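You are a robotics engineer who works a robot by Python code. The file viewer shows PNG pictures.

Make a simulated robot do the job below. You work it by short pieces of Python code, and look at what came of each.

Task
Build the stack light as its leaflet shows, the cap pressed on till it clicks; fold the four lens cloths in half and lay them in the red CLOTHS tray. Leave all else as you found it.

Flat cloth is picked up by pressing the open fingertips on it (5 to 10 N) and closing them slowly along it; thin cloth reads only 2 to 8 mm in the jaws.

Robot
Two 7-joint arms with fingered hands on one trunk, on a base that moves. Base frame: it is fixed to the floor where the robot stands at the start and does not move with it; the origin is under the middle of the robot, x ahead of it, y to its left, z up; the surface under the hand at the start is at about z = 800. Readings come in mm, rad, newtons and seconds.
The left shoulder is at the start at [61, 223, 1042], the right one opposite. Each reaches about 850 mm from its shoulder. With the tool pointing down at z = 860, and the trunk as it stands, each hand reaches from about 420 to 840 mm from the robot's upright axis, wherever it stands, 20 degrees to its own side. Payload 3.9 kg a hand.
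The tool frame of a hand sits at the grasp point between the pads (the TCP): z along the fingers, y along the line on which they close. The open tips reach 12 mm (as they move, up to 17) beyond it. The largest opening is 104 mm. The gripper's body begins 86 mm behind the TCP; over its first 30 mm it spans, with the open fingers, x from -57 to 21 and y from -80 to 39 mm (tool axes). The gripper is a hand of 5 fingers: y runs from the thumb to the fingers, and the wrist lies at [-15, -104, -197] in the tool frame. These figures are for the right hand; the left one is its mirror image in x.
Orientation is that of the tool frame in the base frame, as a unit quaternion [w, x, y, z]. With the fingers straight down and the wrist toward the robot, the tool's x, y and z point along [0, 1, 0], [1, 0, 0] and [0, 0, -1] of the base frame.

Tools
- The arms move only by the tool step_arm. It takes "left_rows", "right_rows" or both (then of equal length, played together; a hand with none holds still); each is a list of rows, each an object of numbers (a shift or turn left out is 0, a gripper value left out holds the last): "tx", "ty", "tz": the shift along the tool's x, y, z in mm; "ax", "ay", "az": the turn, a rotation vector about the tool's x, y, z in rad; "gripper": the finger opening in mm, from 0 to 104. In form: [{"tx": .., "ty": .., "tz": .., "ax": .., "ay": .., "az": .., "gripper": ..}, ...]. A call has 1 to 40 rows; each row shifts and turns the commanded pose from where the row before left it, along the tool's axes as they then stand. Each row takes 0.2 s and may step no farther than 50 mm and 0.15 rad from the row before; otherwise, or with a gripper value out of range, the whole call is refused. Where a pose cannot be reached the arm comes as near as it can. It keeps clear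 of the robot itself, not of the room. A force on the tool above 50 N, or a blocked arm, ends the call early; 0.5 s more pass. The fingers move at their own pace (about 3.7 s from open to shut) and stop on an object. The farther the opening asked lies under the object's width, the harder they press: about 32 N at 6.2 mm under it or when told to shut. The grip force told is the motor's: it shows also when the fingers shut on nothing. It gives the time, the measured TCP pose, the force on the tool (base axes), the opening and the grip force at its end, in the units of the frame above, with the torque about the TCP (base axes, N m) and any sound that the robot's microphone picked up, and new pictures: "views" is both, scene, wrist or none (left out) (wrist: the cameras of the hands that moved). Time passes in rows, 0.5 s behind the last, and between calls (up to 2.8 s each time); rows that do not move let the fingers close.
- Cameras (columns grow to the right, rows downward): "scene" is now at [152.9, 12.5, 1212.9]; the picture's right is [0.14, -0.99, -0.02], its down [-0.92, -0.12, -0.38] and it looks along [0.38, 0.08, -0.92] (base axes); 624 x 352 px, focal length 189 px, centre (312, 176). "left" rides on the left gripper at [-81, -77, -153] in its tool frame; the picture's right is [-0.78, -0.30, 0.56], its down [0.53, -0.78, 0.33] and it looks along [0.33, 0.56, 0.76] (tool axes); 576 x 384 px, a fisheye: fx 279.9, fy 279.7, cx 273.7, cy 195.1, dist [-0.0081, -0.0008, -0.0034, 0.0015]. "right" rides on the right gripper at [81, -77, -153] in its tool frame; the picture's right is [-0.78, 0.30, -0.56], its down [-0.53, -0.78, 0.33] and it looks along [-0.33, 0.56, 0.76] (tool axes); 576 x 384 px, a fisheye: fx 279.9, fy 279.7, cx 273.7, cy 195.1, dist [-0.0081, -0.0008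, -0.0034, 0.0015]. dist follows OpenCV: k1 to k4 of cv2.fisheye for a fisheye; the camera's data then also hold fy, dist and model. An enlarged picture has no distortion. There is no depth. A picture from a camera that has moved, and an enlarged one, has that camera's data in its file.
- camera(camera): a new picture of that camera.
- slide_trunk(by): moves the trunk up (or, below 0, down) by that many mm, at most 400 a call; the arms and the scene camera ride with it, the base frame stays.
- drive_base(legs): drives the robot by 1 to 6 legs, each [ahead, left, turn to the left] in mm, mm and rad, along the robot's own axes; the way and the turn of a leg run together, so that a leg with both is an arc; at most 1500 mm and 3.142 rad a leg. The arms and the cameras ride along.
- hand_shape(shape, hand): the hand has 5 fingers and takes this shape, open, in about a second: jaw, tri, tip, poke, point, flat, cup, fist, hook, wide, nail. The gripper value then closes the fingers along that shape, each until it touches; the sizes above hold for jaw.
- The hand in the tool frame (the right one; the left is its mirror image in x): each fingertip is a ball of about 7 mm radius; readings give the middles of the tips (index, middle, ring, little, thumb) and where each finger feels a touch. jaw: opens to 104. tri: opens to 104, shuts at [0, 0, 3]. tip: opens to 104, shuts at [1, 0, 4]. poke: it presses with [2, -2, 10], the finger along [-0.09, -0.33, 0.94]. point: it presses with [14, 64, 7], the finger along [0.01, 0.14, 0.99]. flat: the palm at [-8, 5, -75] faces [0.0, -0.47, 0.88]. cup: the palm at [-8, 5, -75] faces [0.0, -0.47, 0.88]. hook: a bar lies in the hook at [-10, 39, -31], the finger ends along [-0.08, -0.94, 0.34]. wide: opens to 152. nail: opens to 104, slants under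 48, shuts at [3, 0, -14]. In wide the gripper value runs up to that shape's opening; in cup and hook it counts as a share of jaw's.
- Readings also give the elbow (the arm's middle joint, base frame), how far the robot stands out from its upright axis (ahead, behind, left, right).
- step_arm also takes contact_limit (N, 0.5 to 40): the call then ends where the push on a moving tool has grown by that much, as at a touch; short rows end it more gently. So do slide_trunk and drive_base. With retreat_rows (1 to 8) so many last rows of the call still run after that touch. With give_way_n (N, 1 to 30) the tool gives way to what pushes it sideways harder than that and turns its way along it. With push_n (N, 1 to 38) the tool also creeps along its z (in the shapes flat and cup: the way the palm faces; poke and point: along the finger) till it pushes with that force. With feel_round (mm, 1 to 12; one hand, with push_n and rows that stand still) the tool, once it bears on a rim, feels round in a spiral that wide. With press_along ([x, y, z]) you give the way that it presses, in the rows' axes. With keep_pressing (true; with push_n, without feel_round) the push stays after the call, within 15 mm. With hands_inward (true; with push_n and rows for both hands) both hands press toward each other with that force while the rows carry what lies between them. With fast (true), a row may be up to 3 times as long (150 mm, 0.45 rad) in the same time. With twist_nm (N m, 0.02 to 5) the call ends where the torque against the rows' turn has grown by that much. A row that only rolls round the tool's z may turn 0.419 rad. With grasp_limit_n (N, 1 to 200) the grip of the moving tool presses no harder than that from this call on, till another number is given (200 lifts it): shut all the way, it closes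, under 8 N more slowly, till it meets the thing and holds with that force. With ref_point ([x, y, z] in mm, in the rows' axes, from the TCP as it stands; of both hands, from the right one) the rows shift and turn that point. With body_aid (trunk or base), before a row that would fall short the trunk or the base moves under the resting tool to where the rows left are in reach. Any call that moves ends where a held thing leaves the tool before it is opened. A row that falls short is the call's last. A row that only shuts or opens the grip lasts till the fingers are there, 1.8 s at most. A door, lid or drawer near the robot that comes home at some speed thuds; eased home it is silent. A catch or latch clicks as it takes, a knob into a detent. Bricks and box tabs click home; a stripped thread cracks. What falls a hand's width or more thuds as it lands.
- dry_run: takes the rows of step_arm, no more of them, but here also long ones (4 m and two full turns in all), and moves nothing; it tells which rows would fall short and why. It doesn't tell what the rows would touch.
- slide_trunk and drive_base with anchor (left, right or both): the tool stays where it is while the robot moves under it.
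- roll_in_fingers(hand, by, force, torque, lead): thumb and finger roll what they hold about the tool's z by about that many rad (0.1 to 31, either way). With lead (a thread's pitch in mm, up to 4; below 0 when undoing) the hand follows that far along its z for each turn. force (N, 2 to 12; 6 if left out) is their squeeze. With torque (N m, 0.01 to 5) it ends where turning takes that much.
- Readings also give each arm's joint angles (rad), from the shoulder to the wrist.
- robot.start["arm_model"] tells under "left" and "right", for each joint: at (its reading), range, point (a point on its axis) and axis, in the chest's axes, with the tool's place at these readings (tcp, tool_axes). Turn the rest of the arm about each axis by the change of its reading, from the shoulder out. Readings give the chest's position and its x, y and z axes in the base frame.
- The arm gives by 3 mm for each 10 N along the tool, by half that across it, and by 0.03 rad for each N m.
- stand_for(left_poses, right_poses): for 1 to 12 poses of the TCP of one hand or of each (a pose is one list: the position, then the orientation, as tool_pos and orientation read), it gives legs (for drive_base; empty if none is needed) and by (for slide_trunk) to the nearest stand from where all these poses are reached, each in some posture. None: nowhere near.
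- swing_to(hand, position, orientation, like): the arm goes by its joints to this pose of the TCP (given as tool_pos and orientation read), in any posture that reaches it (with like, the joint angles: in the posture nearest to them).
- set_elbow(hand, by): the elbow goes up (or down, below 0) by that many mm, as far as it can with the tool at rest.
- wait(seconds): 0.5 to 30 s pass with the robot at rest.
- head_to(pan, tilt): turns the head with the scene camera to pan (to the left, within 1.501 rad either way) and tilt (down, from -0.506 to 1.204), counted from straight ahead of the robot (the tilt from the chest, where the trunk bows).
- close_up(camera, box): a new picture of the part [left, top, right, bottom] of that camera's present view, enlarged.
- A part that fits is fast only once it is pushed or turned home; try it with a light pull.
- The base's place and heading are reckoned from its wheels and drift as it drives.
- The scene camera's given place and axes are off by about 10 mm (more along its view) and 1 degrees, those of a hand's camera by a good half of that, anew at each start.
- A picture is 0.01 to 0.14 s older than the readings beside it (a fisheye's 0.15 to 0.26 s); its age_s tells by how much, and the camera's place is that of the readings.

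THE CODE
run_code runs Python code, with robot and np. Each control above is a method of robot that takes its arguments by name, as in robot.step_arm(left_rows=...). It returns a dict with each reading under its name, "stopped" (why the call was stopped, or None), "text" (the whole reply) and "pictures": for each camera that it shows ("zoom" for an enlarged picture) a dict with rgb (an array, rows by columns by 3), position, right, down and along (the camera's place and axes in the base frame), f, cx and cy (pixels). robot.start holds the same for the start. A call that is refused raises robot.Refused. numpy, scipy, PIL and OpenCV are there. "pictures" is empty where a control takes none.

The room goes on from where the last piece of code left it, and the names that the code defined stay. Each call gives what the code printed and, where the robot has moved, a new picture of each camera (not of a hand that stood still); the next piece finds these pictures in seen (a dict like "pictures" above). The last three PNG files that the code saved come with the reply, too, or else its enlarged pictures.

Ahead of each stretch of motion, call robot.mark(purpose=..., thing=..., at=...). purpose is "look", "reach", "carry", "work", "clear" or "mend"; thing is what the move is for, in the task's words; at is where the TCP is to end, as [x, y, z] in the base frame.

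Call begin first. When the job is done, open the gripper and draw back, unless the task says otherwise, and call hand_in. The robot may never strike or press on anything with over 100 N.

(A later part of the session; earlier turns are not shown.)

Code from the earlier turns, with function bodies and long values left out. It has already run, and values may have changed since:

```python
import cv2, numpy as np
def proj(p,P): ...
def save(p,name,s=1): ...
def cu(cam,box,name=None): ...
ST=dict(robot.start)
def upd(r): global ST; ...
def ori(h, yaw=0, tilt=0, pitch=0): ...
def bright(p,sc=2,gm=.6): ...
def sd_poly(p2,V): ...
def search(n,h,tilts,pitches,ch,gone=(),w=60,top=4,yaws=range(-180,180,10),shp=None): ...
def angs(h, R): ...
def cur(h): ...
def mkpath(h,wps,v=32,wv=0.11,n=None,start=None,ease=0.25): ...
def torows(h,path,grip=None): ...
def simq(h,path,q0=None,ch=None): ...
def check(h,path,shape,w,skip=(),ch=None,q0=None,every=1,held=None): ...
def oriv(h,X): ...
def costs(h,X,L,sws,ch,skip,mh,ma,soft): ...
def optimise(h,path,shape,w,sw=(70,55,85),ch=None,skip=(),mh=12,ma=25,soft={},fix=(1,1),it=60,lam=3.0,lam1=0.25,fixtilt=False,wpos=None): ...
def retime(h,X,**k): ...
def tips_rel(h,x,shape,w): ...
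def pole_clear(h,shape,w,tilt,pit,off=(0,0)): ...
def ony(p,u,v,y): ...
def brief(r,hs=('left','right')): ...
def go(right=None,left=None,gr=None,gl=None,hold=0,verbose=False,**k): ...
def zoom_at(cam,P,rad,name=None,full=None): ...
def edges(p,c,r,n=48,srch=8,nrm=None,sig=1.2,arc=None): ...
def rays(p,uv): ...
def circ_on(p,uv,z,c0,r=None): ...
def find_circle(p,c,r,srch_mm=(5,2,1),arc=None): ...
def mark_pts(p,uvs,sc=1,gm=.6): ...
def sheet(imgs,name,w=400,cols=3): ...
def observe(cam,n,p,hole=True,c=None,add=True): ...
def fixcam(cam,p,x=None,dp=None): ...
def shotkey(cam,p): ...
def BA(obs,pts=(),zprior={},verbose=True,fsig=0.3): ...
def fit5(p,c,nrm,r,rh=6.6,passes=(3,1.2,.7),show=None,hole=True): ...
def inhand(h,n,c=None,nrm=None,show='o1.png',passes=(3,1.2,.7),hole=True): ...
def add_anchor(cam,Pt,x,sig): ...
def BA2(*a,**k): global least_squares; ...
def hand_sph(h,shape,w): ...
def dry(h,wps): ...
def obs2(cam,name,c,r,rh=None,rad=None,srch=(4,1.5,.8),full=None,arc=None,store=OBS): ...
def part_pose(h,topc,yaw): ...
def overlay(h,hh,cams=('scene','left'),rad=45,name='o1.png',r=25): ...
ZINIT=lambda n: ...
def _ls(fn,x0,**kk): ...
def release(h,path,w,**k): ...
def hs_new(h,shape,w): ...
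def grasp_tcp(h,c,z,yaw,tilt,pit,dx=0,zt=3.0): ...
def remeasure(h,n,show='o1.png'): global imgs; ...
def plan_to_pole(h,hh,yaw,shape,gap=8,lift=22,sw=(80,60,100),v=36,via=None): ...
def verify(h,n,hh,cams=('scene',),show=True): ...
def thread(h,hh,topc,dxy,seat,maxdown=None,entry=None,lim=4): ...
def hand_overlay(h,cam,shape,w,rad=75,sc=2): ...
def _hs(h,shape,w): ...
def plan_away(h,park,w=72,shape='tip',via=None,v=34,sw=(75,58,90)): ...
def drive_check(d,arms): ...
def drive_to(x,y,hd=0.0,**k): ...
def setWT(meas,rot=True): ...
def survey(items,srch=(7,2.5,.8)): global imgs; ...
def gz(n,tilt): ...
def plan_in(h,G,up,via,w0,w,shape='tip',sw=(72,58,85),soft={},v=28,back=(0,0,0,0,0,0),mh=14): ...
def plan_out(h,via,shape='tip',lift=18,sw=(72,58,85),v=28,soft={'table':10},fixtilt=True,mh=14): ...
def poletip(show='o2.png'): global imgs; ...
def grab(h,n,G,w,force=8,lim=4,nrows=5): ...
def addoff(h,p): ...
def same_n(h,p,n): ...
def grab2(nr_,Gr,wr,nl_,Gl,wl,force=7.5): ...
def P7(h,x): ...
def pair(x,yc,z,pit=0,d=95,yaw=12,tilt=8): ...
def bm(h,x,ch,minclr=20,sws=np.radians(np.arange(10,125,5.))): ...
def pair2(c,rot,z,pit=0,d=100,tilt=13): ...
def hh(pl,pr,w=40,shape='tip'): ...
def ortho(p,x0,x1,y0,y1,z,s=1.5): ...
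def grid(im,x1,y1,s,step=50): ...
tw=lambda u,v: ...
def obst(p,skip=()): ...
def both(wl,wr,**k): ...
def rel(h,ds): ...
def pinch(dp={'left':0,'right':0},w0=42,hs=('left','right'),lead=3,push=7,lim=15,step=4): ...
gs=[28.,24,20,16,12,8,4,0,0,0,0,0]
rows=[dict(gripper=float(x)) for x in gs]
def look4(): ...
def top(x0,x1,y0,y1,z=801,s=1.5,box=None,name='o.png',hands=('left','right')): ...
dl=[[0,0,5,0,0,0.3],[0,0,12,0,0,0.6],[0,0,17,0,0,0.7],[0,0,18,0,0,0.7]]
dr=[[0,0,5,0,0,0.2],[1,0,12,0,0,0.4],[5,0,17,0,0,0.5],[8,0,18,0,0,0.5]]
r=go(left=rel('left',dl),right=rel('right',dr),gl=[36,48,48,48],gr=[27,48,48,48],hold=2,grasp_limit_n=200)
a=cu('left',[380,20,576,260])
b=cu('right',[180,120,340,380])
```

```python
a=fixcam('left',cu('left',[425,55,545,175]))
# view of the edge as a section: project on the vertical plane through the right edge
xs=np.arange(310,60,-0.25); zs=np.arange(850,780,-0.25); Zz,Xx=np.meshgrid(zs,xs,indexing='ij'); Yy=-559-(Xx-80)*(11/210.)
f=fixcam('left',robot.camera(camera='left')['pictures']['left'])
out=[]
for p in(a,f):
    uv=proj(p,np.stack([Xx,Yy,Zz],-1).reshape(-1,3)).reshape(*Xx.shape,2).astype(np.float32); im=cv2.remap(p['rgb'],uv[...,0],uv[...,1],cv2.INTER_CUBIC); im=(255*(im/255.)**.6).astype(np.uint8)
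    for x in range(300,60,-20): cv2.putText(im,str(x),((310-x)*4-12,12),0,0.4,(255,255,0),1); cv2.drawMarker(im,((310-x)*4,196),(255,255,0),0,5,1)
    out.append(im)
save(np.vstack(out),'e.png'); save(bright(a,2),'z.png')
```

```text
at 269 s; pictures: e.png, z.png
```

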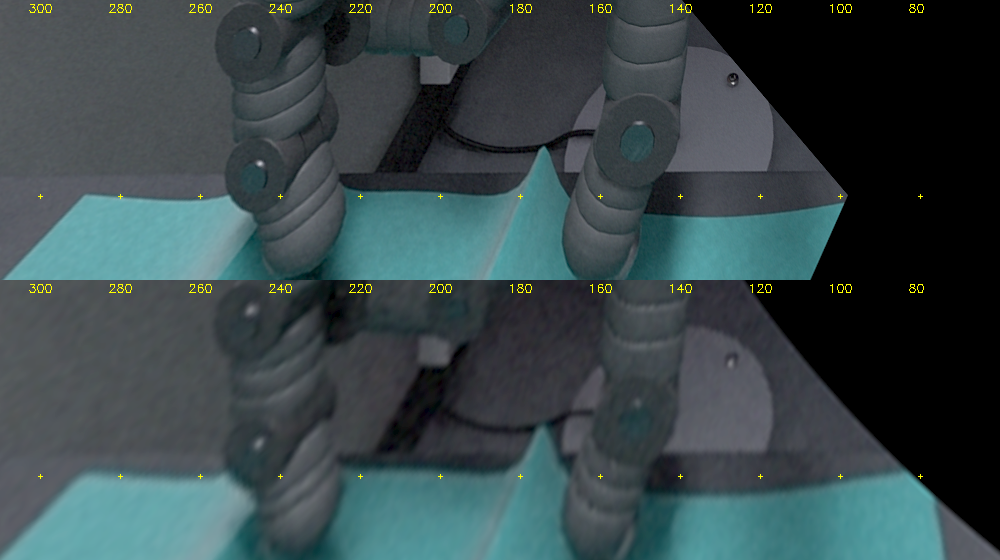

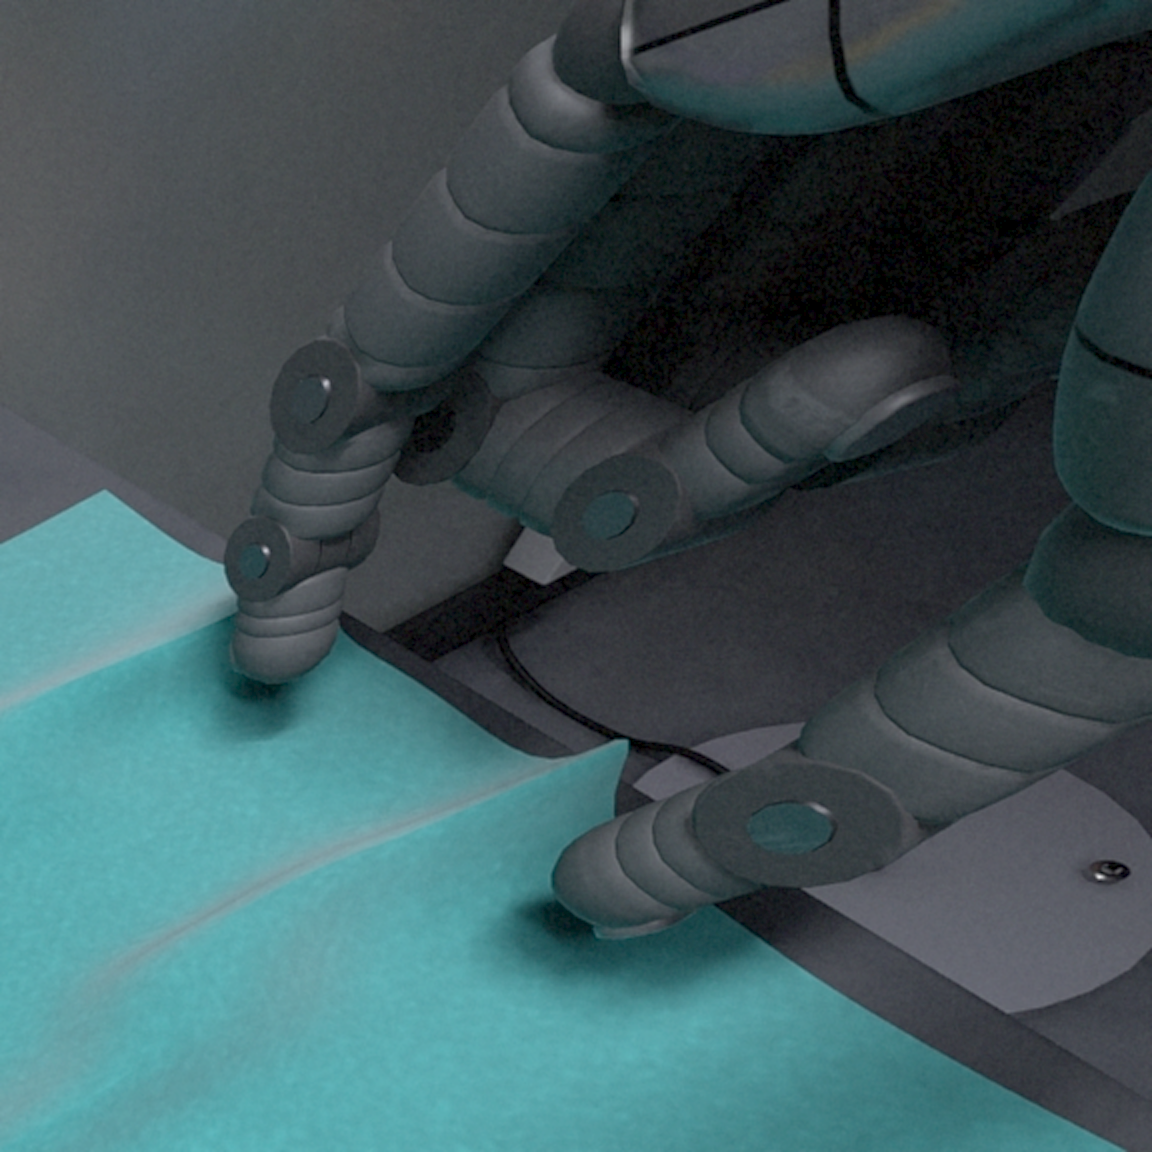

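```python
G={'left':np.array([193,-341,814.5,-4,13,-0.3]),'right':np.array([190,-540,814.5,-3,13.3,-0.2])}
pl,pr=both([G['left']],[G['right']],n=3,ease=0)
robot.mark(purpose='reach',thing='teal lens cloth',at=[190,-540,812])
r=go(left=pl,right=pr,gl=48,gr=48)
def shut(hs=('left','right'),push=6,lead=3,tail=4,**k):
    rows=[dict(tx=0)]*lead+[dict(gripper=0.)]+[dict(tx=0)]*tail
    r=upd(robot.step_arm(**{h+'_rows':rows for h in hs},push_n=push,**k)); brief(r,hs); return r
robot.mark(purpose='work',thing='teal lens cloth',at=[190,-540,812])
r=shut(); look4(); ps=top(20,340,-600,-280)
```

```text
t 270.5 stopped: None | base [-153.9, -291.1, -0.018] chest [-182.3, -297.0, 1273.4] [0.9999, -0.0162, -0.0006]
   right [190.1, -540.3, 813.7, -3.0, 13.0, -0.3] F [-0.3, -0.7, -0.3] T [0.13, -0.08, 0.05] w 47.6 ff 0.1 sw 100 E [-63.0, -812.0, 1153.0] q [0.611, 1.157, -1.456, 2.051, 0.094, -0.738, 1.63]
   left [193.2, -341.2, 815.0, -4.2, 13.4, -0.2] F [0.3, -0.4, -0.5] T [0.03, 0.01, 0.01] w 47.4 ff 0.2 sw 59 E [60.0, 28.0, 1034.0] q [0.686, 0.382, -1.532, 1.864, 0.065, -1.262, 1.625]
   > left joints allow a turn about the tool's z of: [6.283, -1.222]
   > right joints allow a turn about the tool's z of: [2.094, -5.585]
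t 274.4 stopped: stopped in row 4 (left hand): the held thing left the tool; the commanded pose is now the measured one | base [-153.9, -291.0, -0.018] chest [-182.9, -296.2, 1273.5] [0.9999, -0.016, -0.0001]
   left_mean force [-0.06, 1.23, 4.85]
   right_mean force [-1.09, -1.38, 4.67]
   left [191.0, -344.6, 813.0, -4.2, 13.3, -0.4] F [-2.0, 2.0, 4.9] T [0.05, 0.13, -0.03] w 0.5 ff 0.0 sw 58 E [59.0, 23.0, 1031.0] q [0.679, 0.368, -1.531, 1.854, 0.059, -1.269, 1.621]
   right [189.7, -537.5, 809.8, -3.0, 13.0, -0.2] F [-0.5, -0.2, 0.1] T [0.06, -0.08, 0.01] w 14.0 ff 17.5 sw 99 E [-62.0, -810.0, 1149.0] q [0.599, 1.145, -1.45, 2.039, 0.084, -0.738, 1.635]
[[-3.0, -0.3, 1.9], [2.1, -14.1, 2.9]] [[1.5, 9.4, 1.2], [0.0, -1.0, -1.3]]
at 275 s; pictures: scene, right, left, z.png, o.png
```

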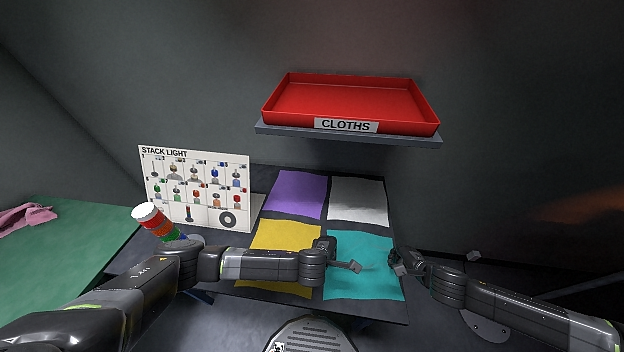

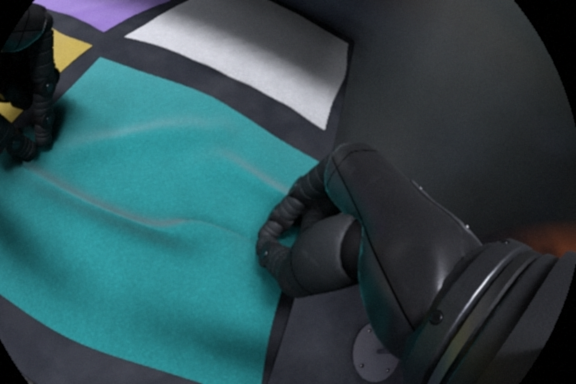

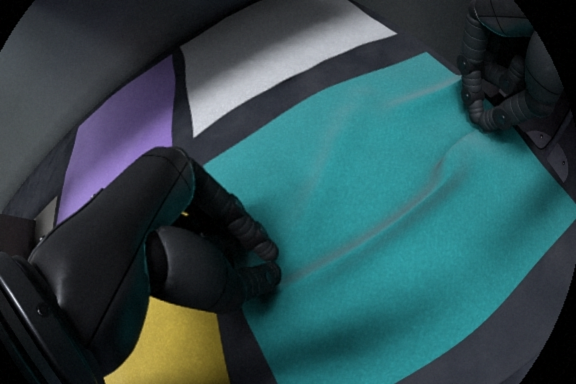

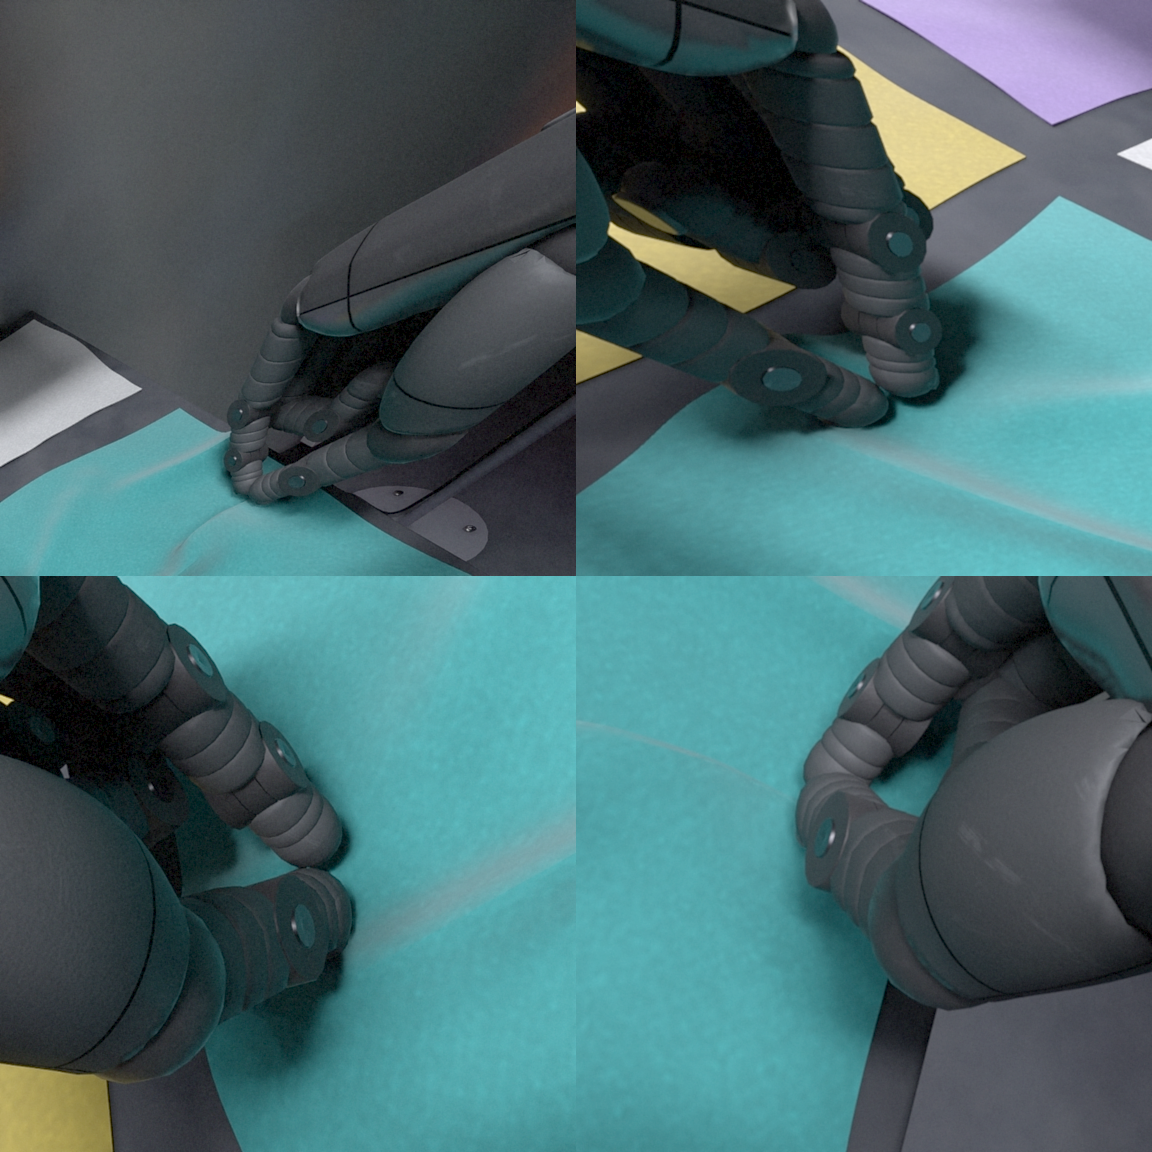

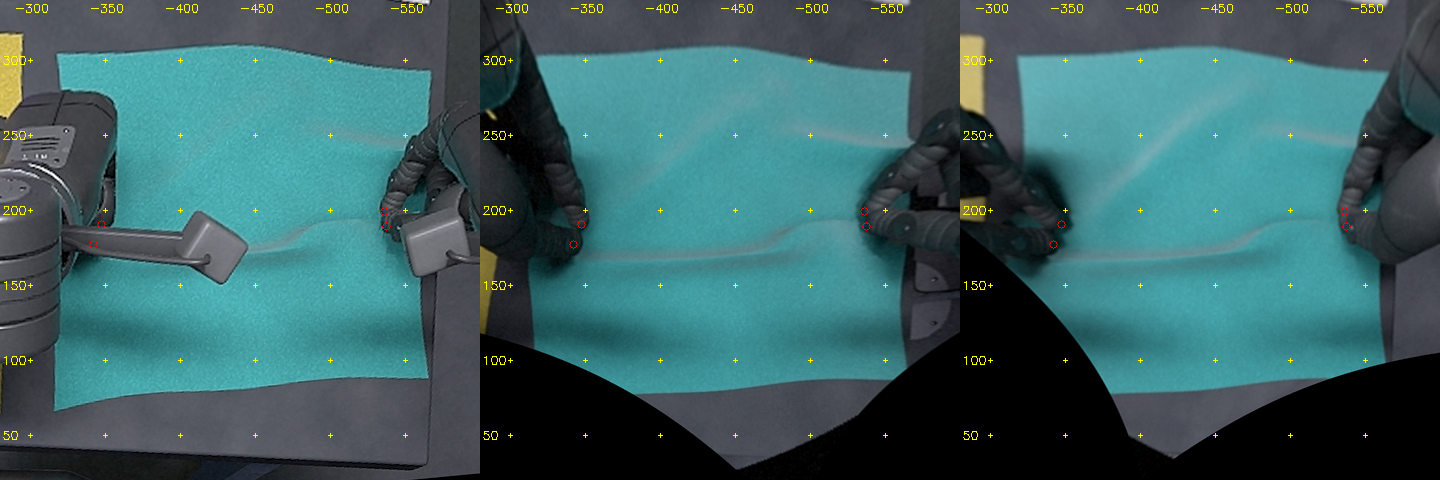

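```python
robot.mark(purpose='mend',thing='teal lens cloth',at=[190,-538,838])
d=[[0,0,5,0,0,0],[0,0,13,0,0,0],[0,0,21,0,0,0],[0,0,27,0,0,0]]
r=go(left=rel('left',d),right=rel('right',d)); look4(); ps=top(20,340,-600,-280)
```

```text
t 275.9 stopped: None | base [-153.9, -291.1, -0.018] chest [-182.3, -297.0, 1273.4] [0.9999, -0.0162, -0.0006]
   right [190.2, -538.3, 836.3, -3.0, 13.0, -0.2] F [-0.5, -0.7, -0.3] T [0.12, -0.1, 0.05] w 0.0 ff 2.6 sw 99 E [-65.0, -817.0, 1162.0] q [0.637, 1.189, -1.436, 2.115, 0.154, -0.777, 1.593]
   left [192.3, -344.4, 837.7, -4.1, 13.1, -0.3] F [0.5, -0.3, -0.9] T [-0.01, 0.01, -0.02] w 4.1 ff 5.7 sw 58 E [64.0, 25.0, 1036.0] q [0.7, 0.375, -1.503, 1.918, 0.093, -1.332, 1.599]
   > left joints allow a turn about the tool's z of: [6.283, -1.047]
   > right joints allow a turn about the tool's z of: [2.094, -5.76]
[[-5.4, -17.5, -7.5], [3.6, 12.3, -7.1]] [[2.0, 6.6, 5.2], [-0.1, -5.8, 4.1]]
at 276 s; pictures: scene, right, left, z.png, o.png
```

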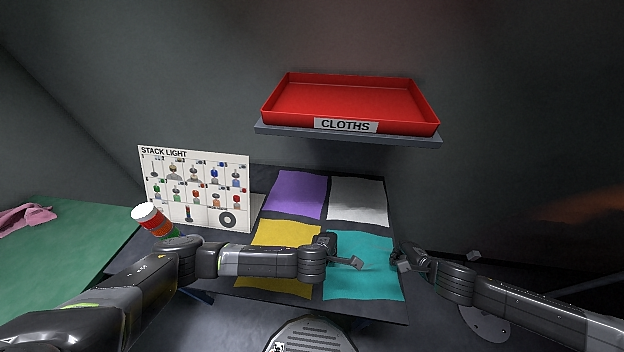

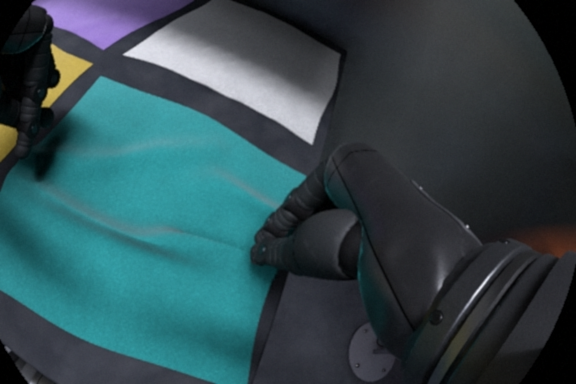

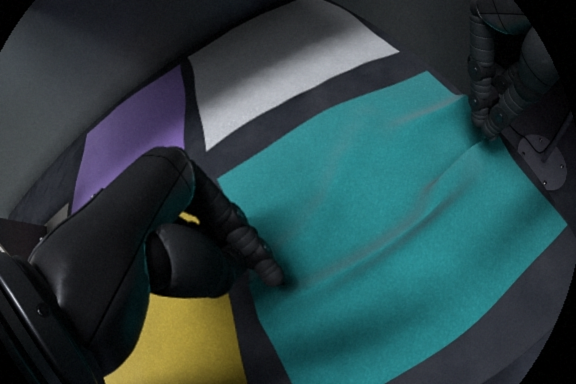

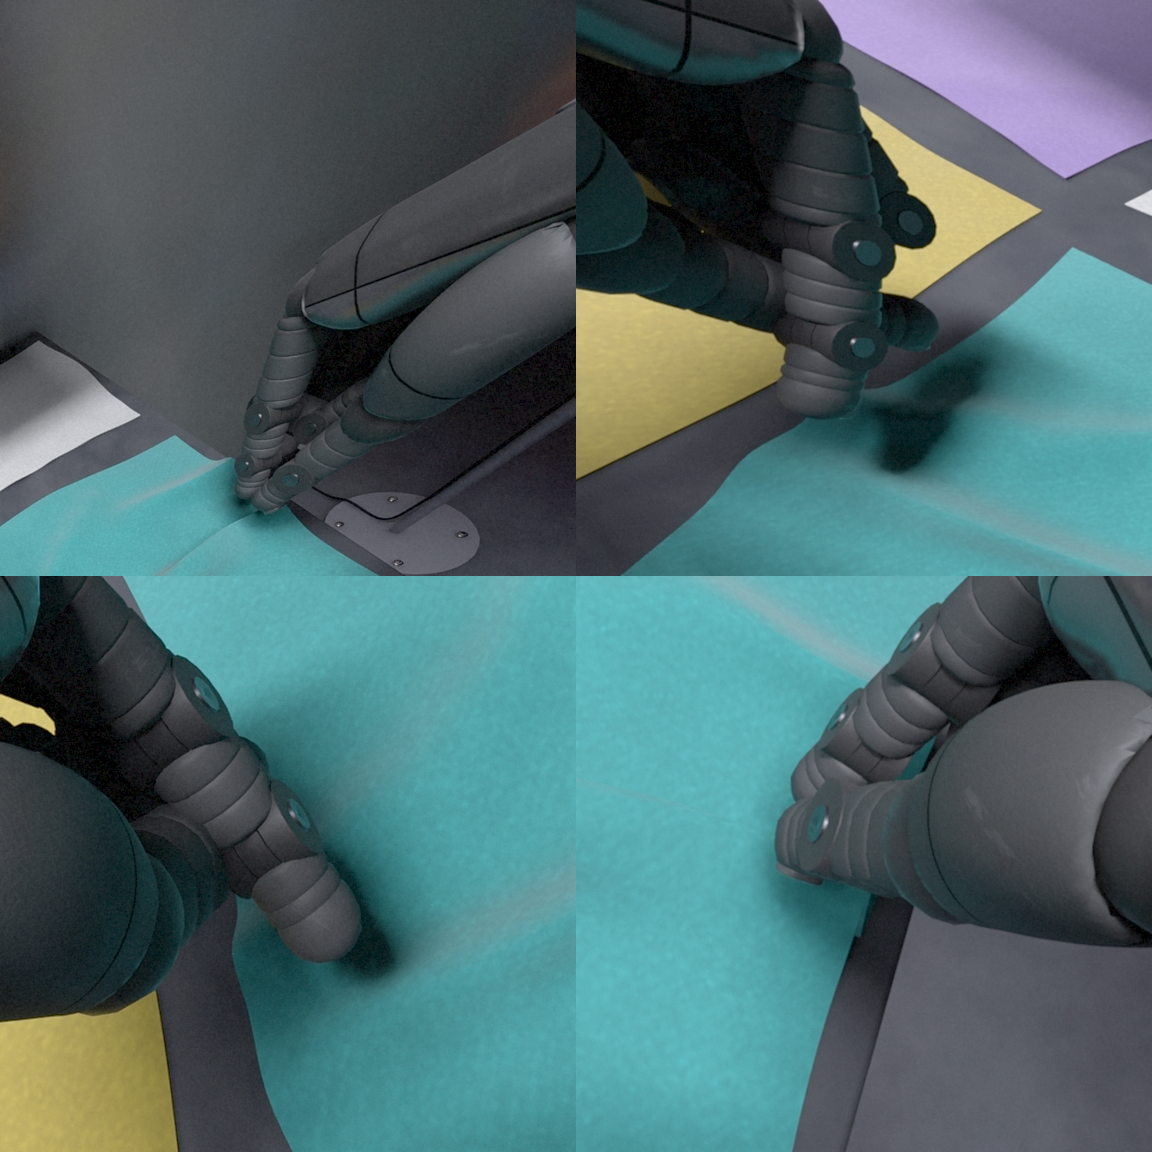

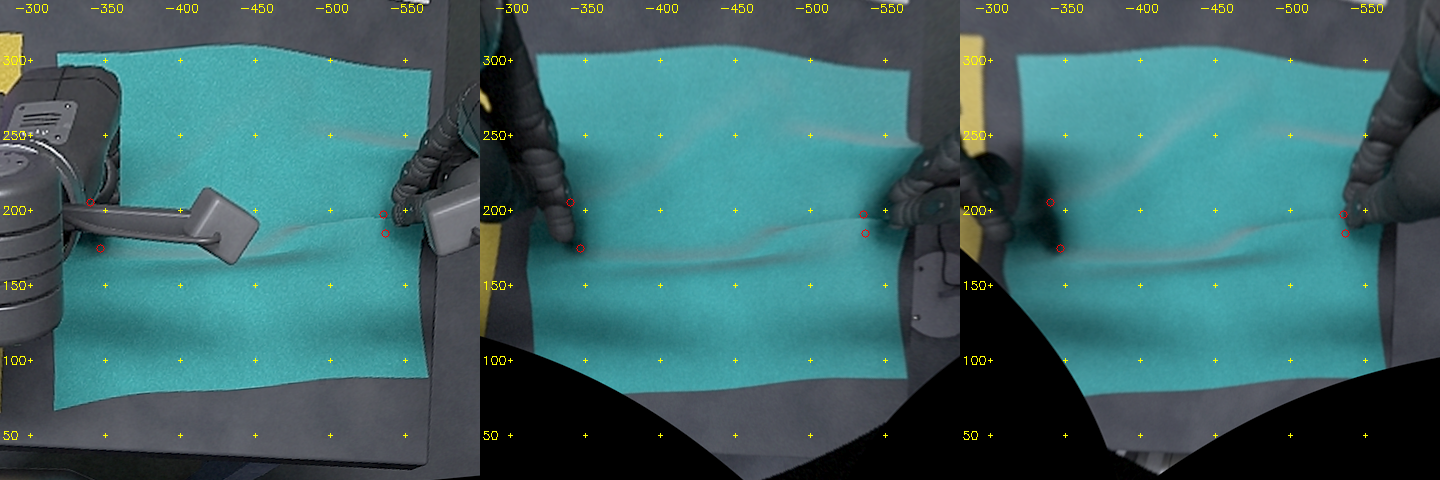

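```python
robot.mark(purpose='mend',thing='teal lens cloth',at=[190,-345,816])
for h in('left','right'):
    r=upd(robot.hand_shape(shape='jaw',hand=h)); print(r['stopped'],r[h+'_fingertips'],r[h+'_wrist_force'],r[h+'_grip_width'])
G={'left':np.array([190,-348,824,-1,1,0.8]),'right':np.array([198,-536,832,-1,14,0.8])}
pl,pr=both([G['left']],[G['right']],n=6); print(hh(pl,pr,76,'jaw'))
r=go(left=pl,right=pr,gl=76,gr=76); print(ST['left_fingertips'],ST['right_fingertips']); look4()
```

```text
None [[-7.1, 56.3, 3.2], [11.1, 54.8, 4.7], [28.0, 49.8, 2.0], [41.6, 43.4, -13.5], [0.5, -56.7, 2.5]] [0.7, -0.1, -0.8] 93.6
None [[3.5, 51.7, 5.7], [-11.6, 55.2, 4.6], [-28.2, 54.9, 1.3], [-42.7, 47.2, -14.6], [0.0, -59.2, 2.1]] [-0.3, -0.7, -0.3] 101.4
[48. 44. 36. 28. 20. 14. 12.]
t 279.6 stopped: None | base [-153.9, -291.1, -0.018] chest [-182.3, -297.2, 1273.9] [0.9999, -0.0162, -0.0005]
   right [198.1, -535.7, 832.6, -1.2, 13.9, 0.7] F [-0.5, -0.8, -0.4] T [0.15, -0.11, 0.05] w 74.1 ff 0.1 sw 99 E [-63.0, -815.0, 1160.0] q [0.637, 1.176, -1.436, 2.077, 0.145, -0.717, 1.576]
   left [189.6, -348.2, 824.4, -1.1, 1.3, 0.7] F [0.7, -0.2, -1.0] T [0.0, 0.03, 0.0] w 77.7 ff 0.0 sw 56 E [75.0, -22.0, 1031.0] q [0.719, 0.227, -1.56, 1.81, 0.065, -1.562, 1.571]
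   > left joints allow a turn about the tool's z of: [1.396, -0.873]
   > right joints allow a turn about the tool's z of: [2.094, -5.585]
[[-5.9, 44.2, 4.0], [10.8, 44.2, 3.9], [27.0, 46.4, 0.0], [41.1, 43.9, -13.1], [-0.1, -47.3, 3.3]] [[5.9, 45.0, 3.8], [-10.6, 45.4, 3.9], [-27.4, 45.8, 0.1], [-42.7, 47.2, -14.6], [-1.0, -45.2, 3.2]]
[[-5.9, 44.2, 4.0], [-0.1, -47.3, 3.3]] [[5.9, 45.0, 3.8], [-1.0, -45.2, 3.2]]
at 280 s; pictures: scene, right, left, z.png
```

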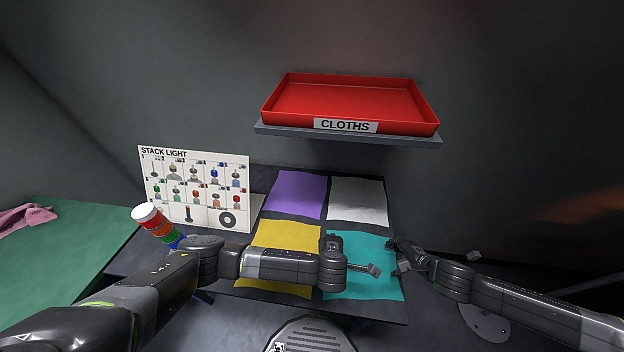

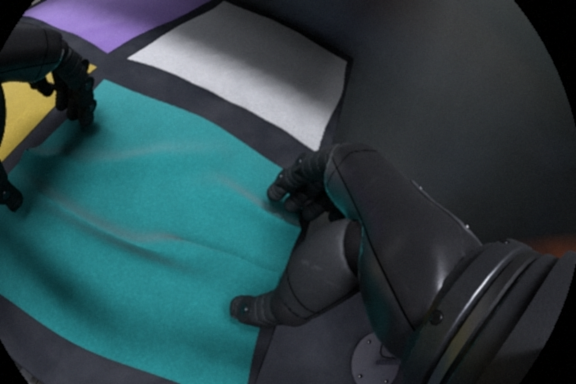

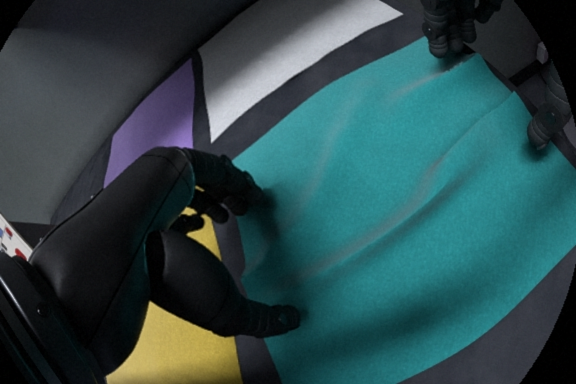

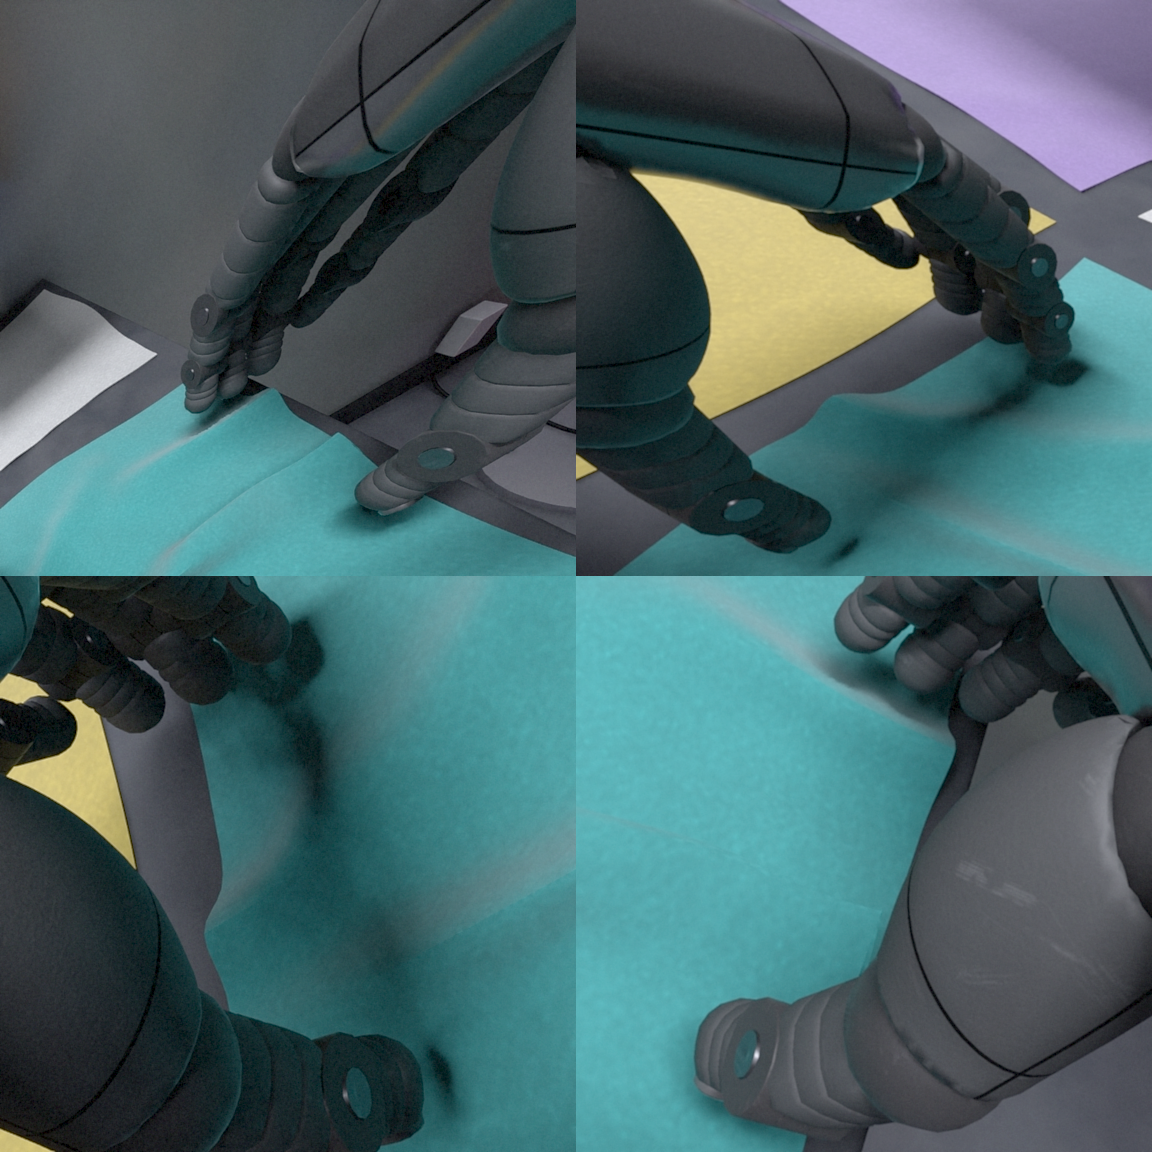

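```python
robot.mark(purpose='work',thing='teal lens cloth',at=[190,-348,810])
r=go(left=rel('left',[[0,0,-5,0,0,0],[0,0,-10,0,0,0]]))
rows=[dict(tx=0)]*5+[dict(gripper=float(x),tz=0.01) for x in np.arange(72,3,-4)]+[dict(gripper=0.,tz=0.01)]+[dict(tx=0)]*3
r=upd(robot.step_arm(left_rows=rows,push_n=8)); brief(r,['left']); print(ST['left_fingertips'])
look4(); ps=top(20,340,-600,-280)
```

```text
t 280.5 stopped: None | base [-153.9, -291.1, -0.018] chest [-182.3, -297.3, 1273.9] [0.9999, -0.0162, -0.0006]
   left [189.4, -349.0, 813.9, -1.1, 1.3, 0.7] F [0.4, 0.0, -0.9] T [-0.03, -0.02, 0.0] w 77.7 ff 0.1 sw 56 E [72.0, -23.0, 1028.0] q [0.705, 0.223, -1.567, 1.782, 0.049, -1.536, 1.578]
   > left joints allow a turn about the tool's z of: [1.571, -0.873]
t 290.1 stopped: stopped in row 23 (left hand): the held thing left the tool; the commanded pose is now the measured one | base [-153.9, -291.1, -0.018] chest [-182.5, -297.1, 1273.9] [0.9999, -0.0162, -0.0005]
   left_mean force [1.78, 0.24, 6.72]
   right_mean force [-0.51, -0.51, -0.27]
   left [192.5, -349.1, 811.4, -1.1, 1.4, 1.3] F [1.6, 0.0, 1.3] T [-0.01, 0.0, -0.03] w 6.2 ff 28.8 sw 55 E [69.0, -24.0, 1026.0] q [0.695, 0.222, -1.562, 1.77, 0.026, -1.524, 1.576]
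[[-6.6, 9.9, 3.4], [12.3, 9.0, 2.8], [27.2, 8.6, -0.2], [43.6, 10.8, -12.6], [0.2, -6.5, 2.1]]
[[-6.6, 9.9, 3.4], [0.2, -6.5, 2.1]] [[5.9, 45.0, 3.8], [-1.0, -45.2, 3.2]]
at 290 s; pictures: scene, left, z.png, o.png
```

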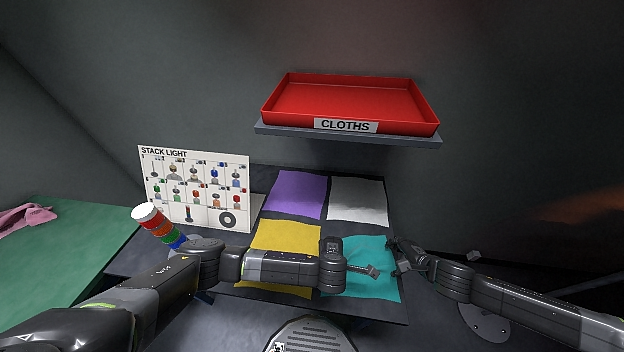

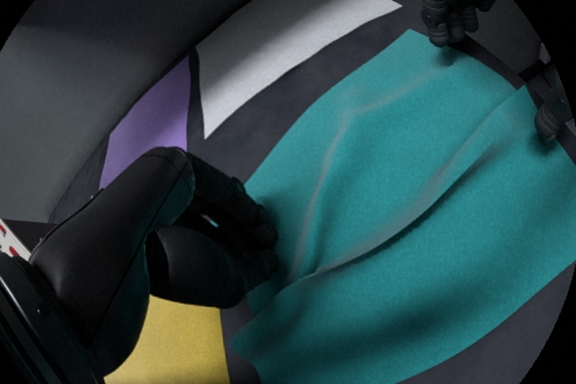

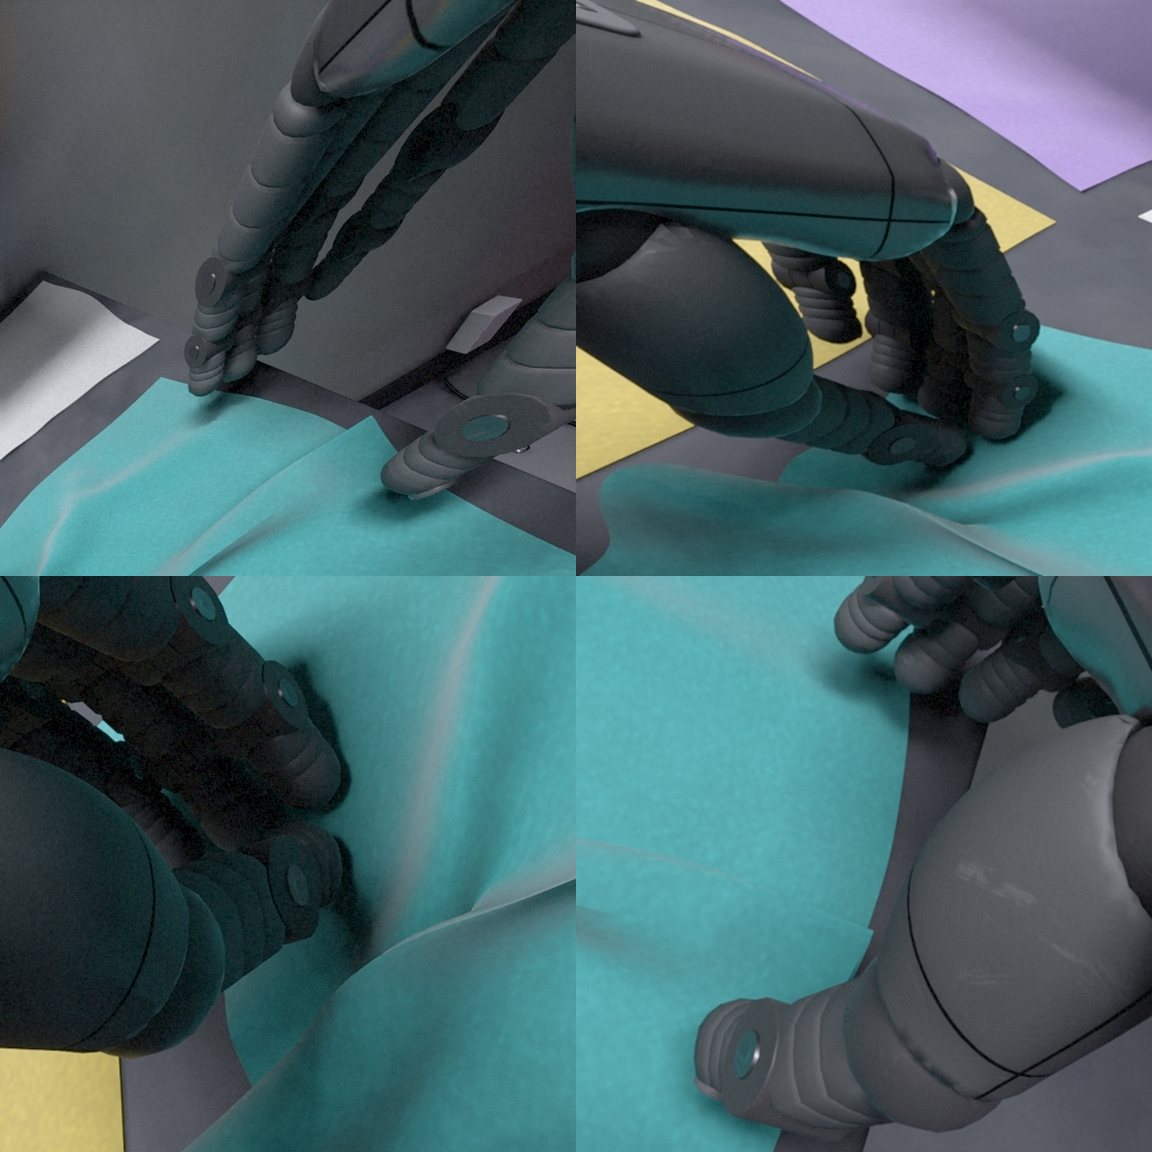

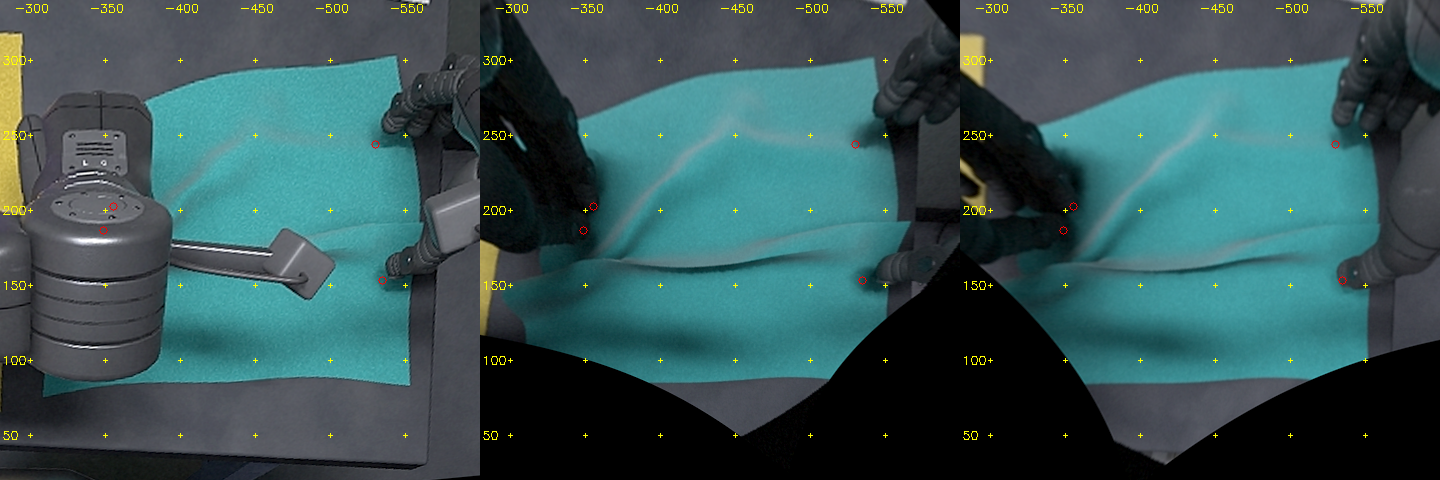

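```python
robot.mark(purpose='mend',thing='teal lens cloth',at=[165,-352,850])
a=cur('left')
pl=mkpath('left',[a+[0,0,12,0,0,0],[186,-350,842,-1,2,1],[168,-350,852,-1,3,1]],n=7)
r=go(left=pl,gl=[None,12,60,60,60,60,60],hold=5)
ps=top(20,340,-600,-280)
a=fixcam('left',cu('left',[190,170,370,350])); b=fixcam('right',cu('right',[0,90,170,260])); save(np.hstack([bright(a,1.25),bright(b,1.25)]),'z.png')
```

```text
t 292.7 stopped: None | base [-153.9, -291.1, -0.018] chest [-182.4, -297.3, 1273.9] [0.9999, -0.0162, -0.0005]
   left_mean force [0.45, -0.17, -0.43]
   right_mean force [-0.32, -0.55, -0.3]
   left [167.5, -350.4, 850.9, -1.1, 2.9, 1.2] F [0.5, -0.1, -0.5] T [-0.01, 0.02, -0.01] w 59.8 ff 0.2 sw 53 E [71.0, -19.0, 1028.0] q [0.703, 0.236, -1.548, 1.93, 0.044, -1.653, 1.585]
   > left joints allow a turn about the tool's z of: [1.745, -0.698]
at 293 s; pictures: scene, left, o.png, z.png
```

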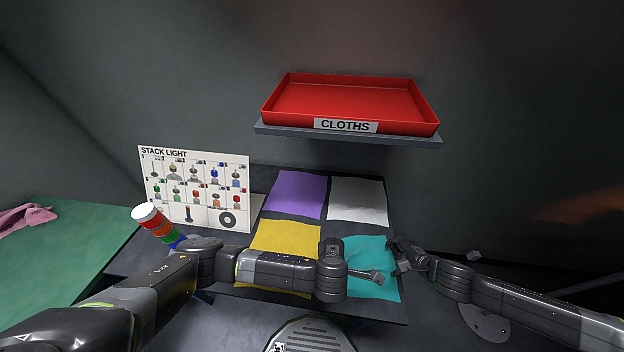

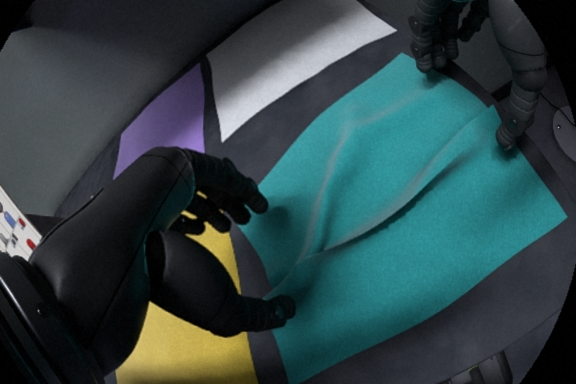

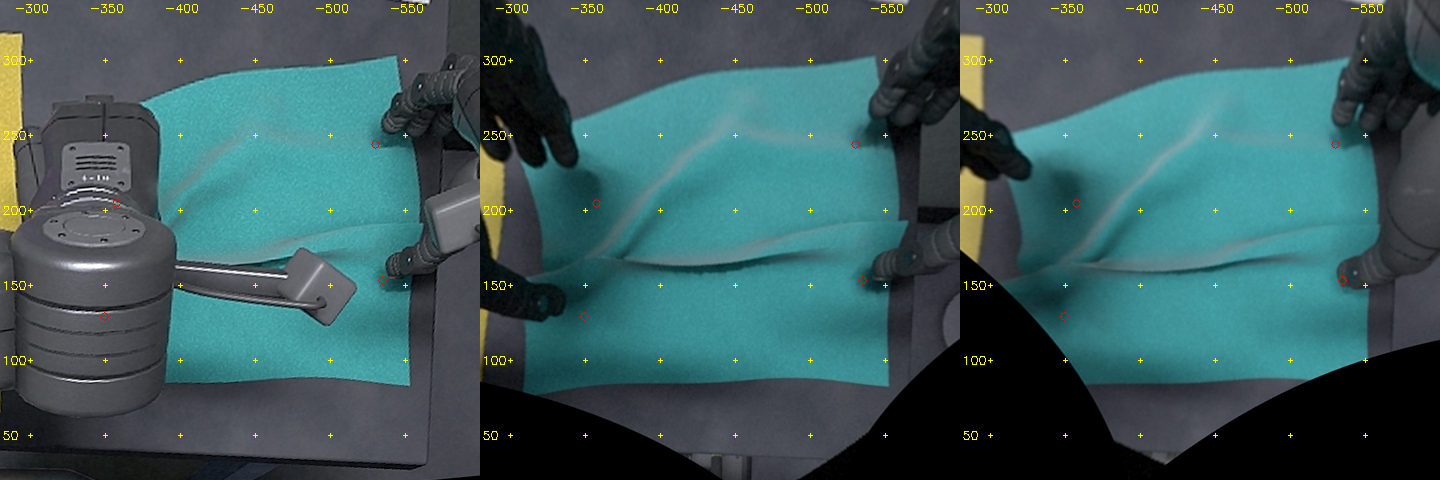

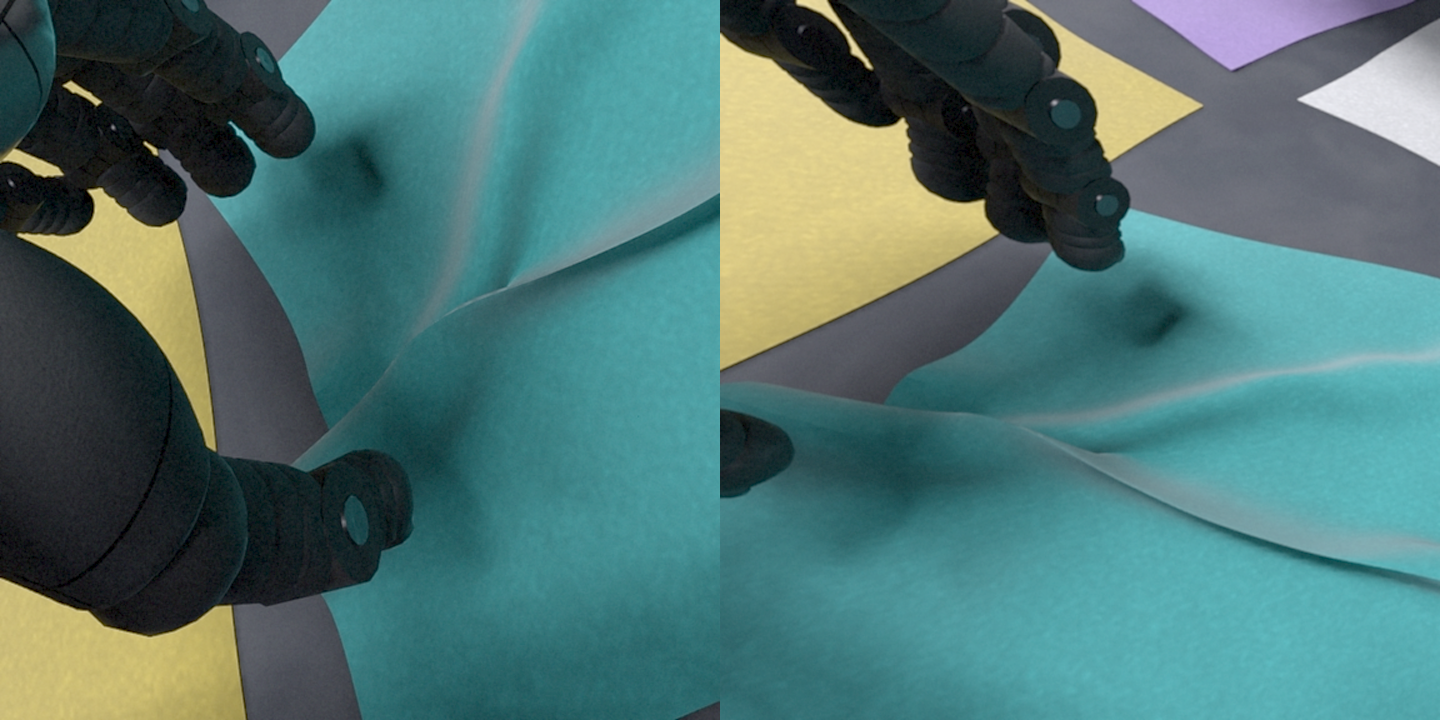

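```python
robot.mark(purpose='reach',thing='teal lens cloth',at=[166,-350,811])
pl=mkpath('left',[[166,-350,815,-1,1,1.5]],n=5)
r=go(left=pl,gl=46)
r=upd(robot.step_arm(left_rows=[dict(tx=0)]*6,push_n=7)); brief(r,['left']); print(ST['left_fingertips'])
a=fixcam('left',cu('left',[190,170,370,350])); b=fixcam('right',cu('right',[0,110,130,240])); save(np.hstack([bright(a,1.25,.5),bright(b,1.25,.5)]),'z.png')
```

```text
t 294.1 stopped: None | base [-153.9, -291.1, -0.018] chest [-182.5, -297.4, 1273.9] [0.9999, -0.0162, -0.0004]
   left [165.3, -350.4, 815.1, -1.1, 1.4, 1.4] F [0.9, -0.2, -0.5] T [0.01, 0.08, -0.02] w 46.5 ff 0.1 sw 53 E [60.0, -24.0, 1018.0] q [0.66, 0.22, -1.585, 1.833, -0.014, -1.592, 1.597]
   > left joints allow a turn about the tool's z of: [1.745, -0.698]
t 295.7 stopped: None | base [-153.9, -291.1, -0.018] chest [-182.9, -297.2, 1273.9] [0.9999, -0.0162, -0.0001]
   left_mean force [0.89, 0.18, 6.26]
   left_touch [None, None, None, None, [-2.5, -34.0, 12.5]]
   right_mean force [-0.35, -0.56, -0.31]
   left [165.8, -350.8, 812.5, -1.1, 1.5, 1.1] F [1.4, 0.4, 7.2] T [0.01, 0.35, -0.03] w 46.2 ff 0.1 sw 52 E [59.0, -24.0, 1017.0] q [0.656, 0.22, -1.58, 1.824, -0.012, -1.581, 1.593]
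[[-5.4, 30.3, 4.4], [11.0, 30.1, 4.0], [27.4, 30.8, 1.5], [42.9, 31.8, -12.7], [0.1, -29.9, 2.9]]
at 296 s; pictures: scene, left, z.png
```

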